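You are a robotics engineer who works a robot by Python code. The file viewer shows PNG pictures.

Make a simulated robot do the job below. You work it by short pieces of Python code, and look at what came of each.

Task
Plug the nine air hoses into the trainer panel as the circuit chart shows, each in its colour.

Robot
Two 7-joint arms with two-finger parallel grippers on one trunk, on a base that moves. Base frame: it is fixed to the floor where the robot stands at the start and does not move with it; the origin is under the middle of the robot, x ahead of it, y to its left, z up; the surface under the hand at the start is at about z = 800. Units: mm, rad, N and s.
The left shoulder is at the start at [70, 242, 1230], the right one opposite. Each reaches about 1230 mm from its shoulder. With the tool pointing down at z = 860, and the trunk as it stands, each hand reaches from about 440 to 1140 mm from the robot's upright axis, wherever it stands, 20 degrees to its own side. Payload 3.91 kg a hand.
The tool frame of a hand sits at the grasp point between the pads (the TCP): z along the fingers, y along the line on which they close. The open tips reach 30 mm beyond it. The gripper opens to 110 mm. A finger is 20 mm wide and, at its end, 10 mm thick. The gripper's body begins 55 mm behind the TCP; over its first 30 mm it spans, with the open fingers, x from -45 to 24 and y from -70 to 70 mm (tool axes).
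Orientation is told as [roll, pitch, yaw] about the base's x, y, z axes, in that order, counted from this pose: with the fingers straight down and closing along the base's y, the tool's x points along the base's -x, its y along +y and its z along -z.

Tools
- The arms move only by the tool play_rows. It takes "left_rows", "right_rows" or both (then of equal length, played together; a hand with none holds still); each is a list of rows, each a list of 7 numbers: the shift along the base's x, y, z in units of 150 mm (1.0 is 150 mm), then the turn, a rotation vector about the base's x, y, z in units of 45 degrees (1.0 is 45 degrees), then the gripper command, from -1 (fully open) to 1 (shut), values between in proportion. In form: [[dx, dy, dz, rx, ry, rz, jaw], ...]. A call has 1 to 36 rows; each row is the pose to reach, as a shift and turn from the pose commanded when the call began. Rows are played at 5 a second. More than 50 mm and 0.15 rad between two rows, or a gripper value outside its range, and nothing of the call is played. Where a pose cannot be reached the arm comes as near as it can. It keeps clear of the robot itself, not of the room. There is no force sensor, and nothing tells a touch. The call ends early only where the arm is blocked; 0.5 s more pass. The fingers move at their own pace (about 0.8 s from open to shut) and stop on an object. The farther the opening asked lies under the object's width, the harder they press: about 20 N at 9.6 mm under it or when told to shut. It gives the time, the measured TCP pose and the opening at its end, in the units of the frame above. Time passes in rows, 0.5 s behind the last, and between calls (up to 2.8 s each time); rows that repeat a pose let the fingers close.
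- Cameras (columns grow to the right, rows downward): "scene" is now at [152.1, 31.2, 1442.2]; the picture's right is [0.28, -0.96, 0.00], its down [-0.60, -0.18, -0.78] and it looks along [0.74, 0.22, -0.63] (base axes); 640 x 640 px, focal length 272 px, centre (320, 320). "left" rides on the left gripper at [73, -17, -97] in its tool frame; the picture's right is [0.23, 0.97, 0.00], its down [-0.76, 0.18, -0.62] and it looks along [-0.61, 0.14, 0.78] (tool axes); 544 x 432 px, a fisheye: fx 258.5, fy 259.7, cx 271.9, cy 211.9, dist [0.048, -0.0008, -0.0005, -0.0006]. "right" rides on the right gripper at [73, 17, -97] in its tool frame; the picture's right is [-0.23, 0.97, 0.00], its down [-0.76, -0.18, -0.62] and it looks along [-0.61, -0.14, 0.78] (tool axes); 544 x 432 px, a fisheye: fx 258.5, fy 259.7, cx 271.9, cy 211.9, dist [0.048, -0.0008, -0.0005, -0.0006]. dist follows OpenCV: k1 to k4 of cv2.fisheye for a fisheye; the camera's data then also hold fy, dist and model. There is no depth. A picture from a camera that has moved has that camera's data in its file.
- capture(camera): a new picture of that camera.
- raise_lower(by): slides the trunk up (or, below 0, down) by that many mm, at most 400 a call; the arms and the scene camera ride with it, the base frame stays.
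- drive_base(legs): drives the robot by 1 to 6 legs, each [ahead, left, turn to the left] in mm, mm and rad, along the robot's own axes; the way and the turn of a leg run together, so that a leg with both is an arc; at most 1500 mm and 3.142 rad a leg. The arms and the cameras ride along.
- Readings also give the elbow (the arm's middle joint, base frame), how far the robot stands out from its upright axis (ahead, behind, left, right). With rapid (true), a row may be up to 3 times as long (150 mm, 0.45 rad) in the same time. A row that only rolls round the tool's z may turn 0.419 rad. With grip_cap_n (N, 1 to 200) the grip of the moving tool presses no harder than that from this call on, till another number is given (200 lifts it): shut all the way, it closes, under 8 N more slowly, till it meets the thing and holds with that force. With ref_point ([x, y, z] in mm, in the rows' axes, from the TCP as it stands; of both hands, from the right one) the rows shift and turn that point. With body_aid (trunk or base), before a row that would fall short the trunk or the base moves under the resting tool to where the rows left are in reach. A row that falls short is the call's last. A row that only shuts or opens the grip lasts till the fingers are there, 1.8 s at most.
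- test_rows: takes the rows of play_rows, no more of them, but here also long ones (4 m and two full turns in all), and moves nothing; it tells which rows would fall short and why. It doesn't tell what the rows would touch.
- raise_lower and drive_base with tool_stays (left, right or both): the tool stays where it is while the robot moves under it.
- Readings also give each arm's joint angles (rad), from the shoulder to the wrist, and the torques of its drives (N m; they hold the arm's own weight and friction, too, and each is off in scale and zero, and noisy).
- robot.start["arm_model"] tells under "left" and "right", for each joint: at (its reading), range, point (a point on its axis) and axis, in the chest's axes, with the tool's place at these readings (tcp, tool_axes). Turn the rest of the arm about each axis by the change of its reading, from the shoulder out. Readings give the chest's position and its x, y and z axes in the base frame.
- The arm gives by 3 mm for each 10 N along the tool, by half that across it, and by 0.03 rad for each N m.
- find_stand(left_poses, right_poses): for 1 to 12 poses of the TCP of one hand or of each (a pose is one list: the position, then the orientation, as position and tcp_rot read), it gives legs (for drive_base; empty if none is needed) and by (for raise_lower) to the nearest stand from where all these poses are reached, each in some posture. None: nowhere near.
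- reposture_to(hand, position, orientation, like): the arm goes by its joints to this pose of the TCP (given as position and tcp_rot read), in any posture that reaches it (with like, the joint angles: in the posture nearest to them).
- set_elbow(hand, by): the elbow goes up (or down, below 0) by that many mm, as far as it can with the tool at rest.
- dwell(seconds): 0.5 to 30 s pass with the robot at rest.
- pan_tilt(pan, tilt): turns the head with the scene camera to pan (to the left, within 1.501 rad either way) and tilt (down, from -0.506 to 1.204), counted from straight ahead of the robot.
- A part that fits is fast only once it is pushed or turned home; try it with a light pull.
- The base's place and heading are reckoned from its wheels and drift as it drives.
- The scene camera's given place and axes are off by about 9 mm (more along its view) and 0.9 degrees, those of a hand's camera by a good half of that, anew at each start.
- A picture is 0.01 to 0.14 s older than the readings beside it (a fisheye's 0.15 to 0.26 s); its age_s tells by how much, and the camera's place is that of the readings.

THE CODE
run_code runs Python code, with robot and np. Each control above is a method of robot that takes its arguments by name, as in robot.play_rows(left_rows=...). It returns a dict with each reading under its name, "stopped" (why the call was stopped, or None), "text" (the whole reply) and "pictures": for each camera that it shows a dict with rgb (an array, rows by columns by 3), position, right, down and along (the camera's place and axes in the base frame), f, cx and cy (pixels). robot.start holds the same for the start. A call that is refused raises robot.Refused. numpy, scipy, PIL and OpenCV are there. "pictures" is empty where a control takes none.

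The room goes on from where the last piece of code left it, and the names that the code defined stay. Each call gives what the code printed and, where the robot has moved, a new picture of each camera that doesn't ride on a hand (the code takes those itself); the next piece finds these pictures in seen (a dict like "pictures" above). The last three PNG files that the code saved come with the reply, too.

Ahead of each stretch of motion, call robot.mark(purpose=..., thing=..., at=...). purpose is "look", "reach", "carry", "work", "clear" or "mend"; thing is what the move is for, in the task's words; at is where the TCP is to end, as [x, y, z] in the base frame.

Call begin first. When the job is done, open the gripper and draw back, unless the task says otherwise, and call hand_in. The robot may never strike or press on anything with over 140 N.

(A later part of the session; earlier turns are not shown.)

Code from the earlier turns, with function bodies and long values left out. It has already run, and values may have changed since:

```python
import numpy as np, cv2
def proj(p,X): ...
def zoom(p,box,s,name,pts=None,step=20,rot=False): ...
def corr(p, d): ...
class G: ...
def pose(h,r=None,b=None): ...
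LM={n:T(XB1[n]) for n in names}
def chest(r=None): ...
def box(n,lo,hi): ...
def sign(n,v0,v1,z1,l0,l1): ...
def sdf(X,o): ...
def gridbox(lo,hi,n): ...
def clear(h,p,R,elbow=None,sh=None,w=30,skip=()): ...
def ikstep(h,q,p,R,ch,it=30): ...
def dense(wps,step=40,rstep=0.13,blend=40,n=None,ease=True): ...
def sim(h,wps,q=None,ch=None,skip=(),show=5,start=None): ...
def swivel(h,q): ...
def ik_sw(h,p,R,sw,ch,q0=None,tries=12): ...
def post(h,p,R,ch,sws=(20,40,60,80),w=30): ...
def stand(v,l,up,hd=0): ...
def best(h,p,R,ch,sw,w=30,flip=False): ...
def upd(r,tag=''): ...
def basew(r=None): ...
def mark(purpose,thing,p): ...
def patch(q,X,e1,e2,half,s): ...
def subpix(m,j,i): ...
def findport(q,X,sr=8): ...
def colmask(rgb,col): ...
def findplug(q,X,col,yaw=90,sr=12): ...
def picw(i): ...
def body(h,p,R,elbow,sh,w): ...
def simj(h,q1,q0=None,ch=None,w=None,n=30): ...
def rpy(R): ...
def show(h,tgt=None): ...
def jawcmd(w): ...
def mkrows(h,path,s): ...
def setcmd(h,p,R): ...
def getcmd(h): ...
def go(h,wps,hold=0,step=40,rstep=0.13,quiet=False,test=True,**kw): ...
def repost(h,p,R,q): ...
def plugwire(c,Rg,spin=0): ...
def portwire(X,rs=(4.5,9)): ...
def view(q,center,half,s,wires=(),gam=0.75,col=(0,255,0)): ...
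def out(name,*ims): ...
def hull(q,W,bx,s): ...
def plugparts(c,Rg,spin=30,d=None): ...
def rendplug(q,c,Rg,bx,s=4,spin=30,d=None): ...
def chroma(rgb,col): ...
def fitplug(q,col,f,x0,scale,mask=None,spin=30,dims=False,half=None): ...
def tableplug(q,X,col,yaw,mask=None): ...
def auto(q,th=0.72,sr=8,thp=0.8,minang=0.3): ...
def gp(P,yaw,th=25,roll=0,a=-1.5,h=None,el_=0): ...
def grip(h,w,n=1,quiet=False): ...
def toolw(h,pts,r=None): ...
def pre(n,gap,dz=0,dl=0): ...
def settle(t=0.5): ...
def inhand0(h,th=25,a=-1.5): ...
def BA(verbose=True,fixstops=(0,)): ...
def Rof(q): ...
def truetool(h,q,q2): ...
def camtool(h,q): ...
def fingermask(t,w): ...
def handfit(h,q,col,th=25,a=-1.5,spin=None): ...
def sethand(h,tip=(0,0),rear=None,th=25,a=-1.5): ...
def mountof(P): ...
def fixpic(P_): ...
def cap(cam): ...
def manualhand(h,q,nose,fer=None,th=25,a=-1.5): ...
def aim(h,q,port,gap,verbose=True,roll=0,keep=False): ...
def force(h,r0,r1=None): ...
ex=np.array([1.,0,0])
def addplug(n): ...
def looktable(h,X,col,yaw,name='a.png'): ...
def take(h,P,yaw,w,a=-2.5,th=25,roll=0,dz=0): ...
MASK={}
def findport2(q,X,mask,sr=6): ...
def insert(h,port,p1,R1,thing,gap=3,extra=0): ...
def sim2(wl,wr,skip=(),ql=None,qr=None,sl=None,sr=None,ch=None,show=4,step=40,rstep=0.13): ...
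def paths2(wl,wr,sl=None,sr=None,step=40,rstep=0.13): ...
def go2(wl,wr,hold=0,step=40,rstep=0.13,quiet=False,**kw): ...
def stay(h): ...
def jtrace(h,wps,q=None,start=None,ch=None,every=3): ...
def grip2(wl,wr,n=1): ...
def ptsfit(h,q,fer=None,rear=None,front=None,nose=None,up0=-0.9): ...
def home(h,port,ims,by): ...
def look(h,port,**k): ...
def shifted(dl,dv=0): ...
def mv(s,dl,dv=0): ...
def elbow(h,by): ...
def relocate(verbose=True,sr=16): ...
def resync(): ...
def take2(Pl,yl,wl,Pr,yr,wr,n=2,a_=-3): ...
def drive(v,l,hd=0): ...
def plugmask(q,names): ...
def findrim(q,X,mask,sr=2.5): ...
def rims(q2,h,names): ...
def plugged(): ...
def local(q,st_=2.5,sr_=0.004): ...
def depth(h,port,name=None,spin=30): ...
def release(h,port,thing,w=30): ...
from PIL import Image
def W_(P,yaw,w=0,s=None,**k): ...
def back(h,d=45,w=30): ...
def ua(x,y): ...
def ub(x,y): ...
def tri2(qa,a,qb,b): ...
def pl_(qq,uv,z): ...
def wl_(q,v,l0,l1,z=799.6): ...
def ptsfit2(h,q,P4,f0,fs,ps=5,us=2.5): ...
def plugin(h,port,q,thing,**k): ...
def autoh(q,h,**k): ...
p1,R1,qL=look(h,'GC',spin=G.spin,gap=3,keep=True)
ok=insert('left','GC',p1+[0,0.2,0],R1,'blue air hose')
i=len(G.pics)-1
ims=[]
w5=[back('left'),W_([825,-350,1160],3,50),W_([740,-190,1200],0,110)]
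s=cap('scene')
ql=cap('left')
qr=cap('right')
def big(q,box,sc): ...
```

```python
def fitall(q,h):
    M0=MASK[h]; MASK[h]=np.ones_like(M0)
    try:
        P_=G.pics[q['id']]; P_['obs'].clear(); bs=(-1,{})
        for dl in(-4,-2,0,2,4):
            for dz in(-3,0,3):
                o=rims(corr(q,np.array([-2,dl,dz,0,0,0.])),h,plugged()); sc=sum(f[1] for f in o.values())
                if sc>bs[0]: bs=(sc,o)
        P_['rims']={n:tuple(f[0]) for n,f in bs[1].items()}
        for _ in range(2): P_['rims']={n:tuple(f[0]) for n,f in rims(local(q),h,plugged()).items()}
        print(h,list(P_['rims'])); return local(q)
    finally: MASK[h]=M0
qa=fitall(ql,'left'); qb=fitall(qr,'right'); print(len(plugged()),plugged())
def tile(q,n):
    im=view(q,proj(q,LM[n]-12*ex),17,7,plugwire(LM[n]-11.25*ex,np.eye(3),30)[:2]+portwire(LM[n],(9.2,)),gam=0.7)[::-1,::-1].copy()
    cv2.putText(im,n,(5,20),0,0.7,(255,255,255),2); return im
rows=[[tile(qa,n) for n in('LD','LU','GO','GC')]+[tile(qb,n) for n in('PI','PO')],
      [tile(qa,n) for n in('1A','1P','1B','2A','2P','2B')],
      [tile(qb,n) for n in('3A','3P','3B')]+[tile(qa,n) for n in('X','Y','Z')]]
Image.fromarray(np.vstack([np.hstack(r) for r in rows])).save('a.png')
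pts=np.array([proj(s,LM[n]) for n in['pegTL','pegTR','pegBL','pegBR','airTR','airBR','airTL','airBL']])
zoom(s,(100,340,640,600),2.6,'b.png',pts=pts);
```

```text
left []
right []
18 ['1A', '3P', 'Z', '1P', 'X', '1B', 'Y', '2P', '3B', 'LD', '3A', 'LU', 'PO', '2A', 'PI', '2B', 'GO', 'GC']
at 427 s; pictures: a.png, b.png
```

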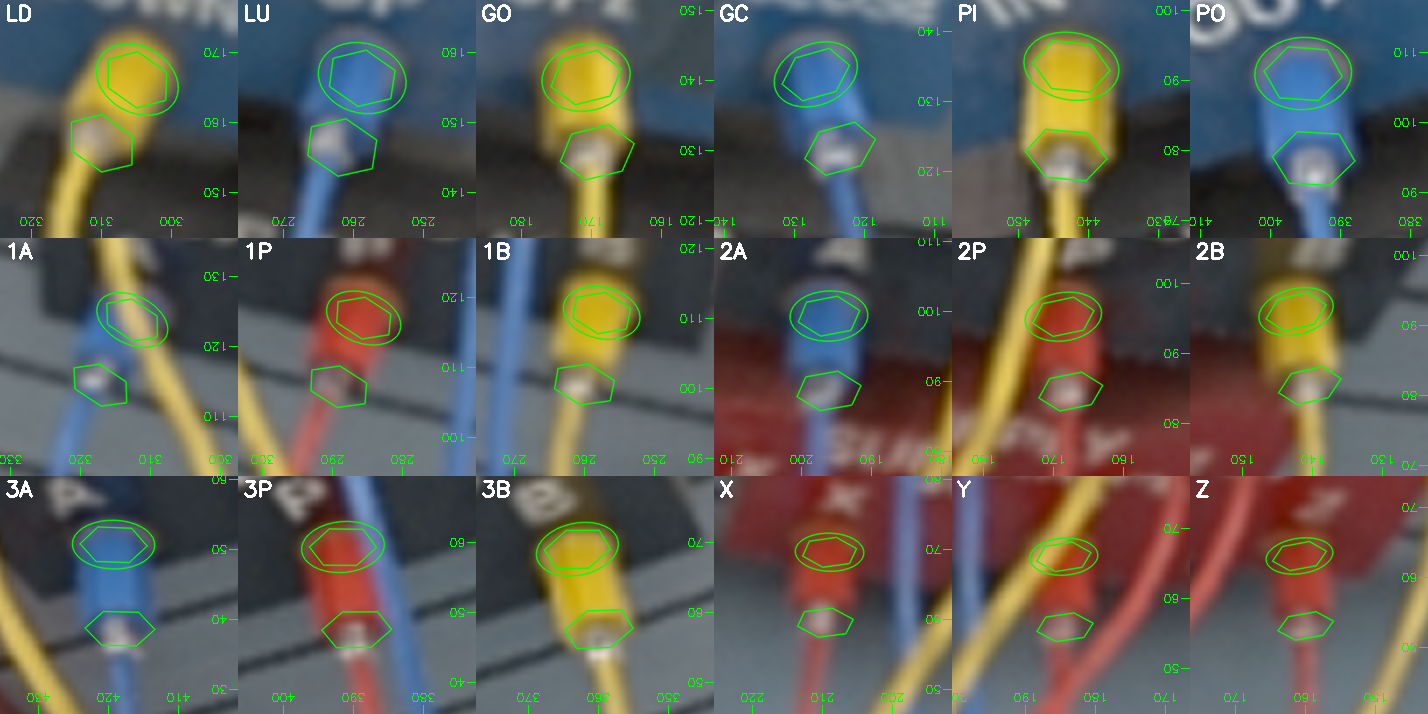

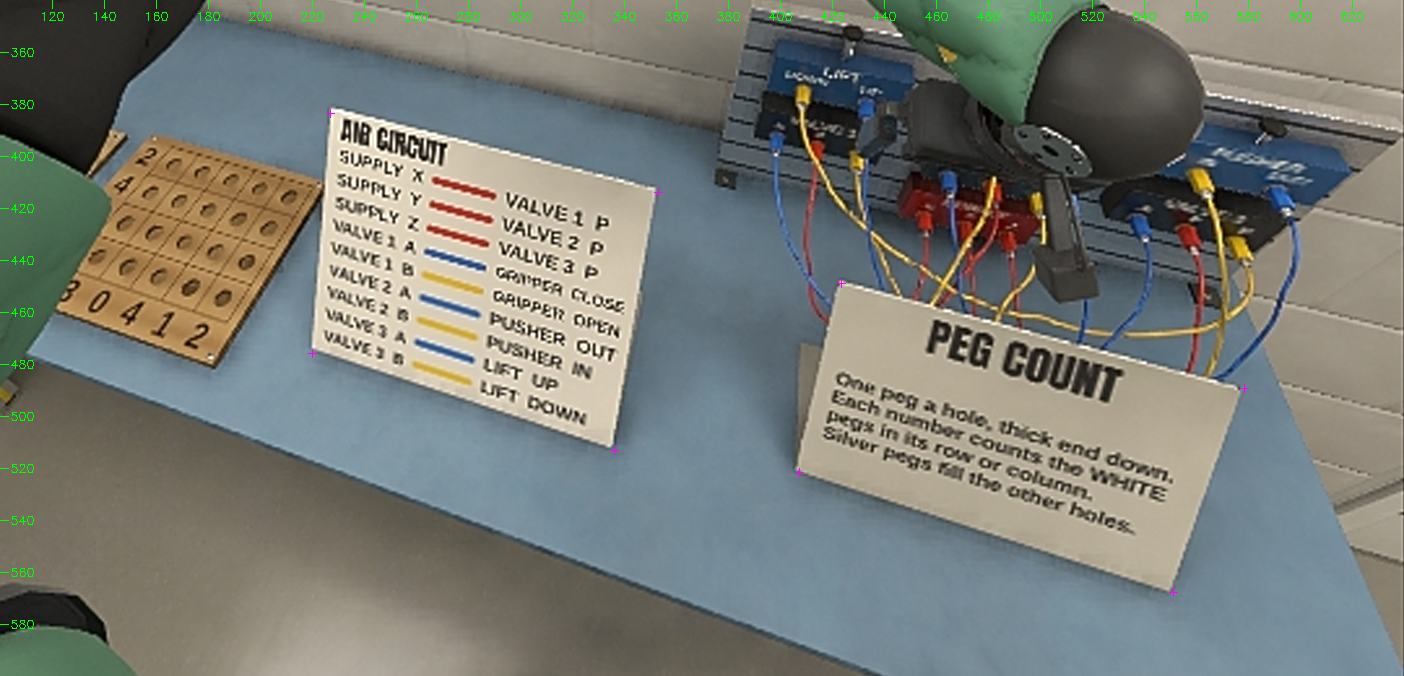

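Request:
hand_in()

```text
Handed in.
```

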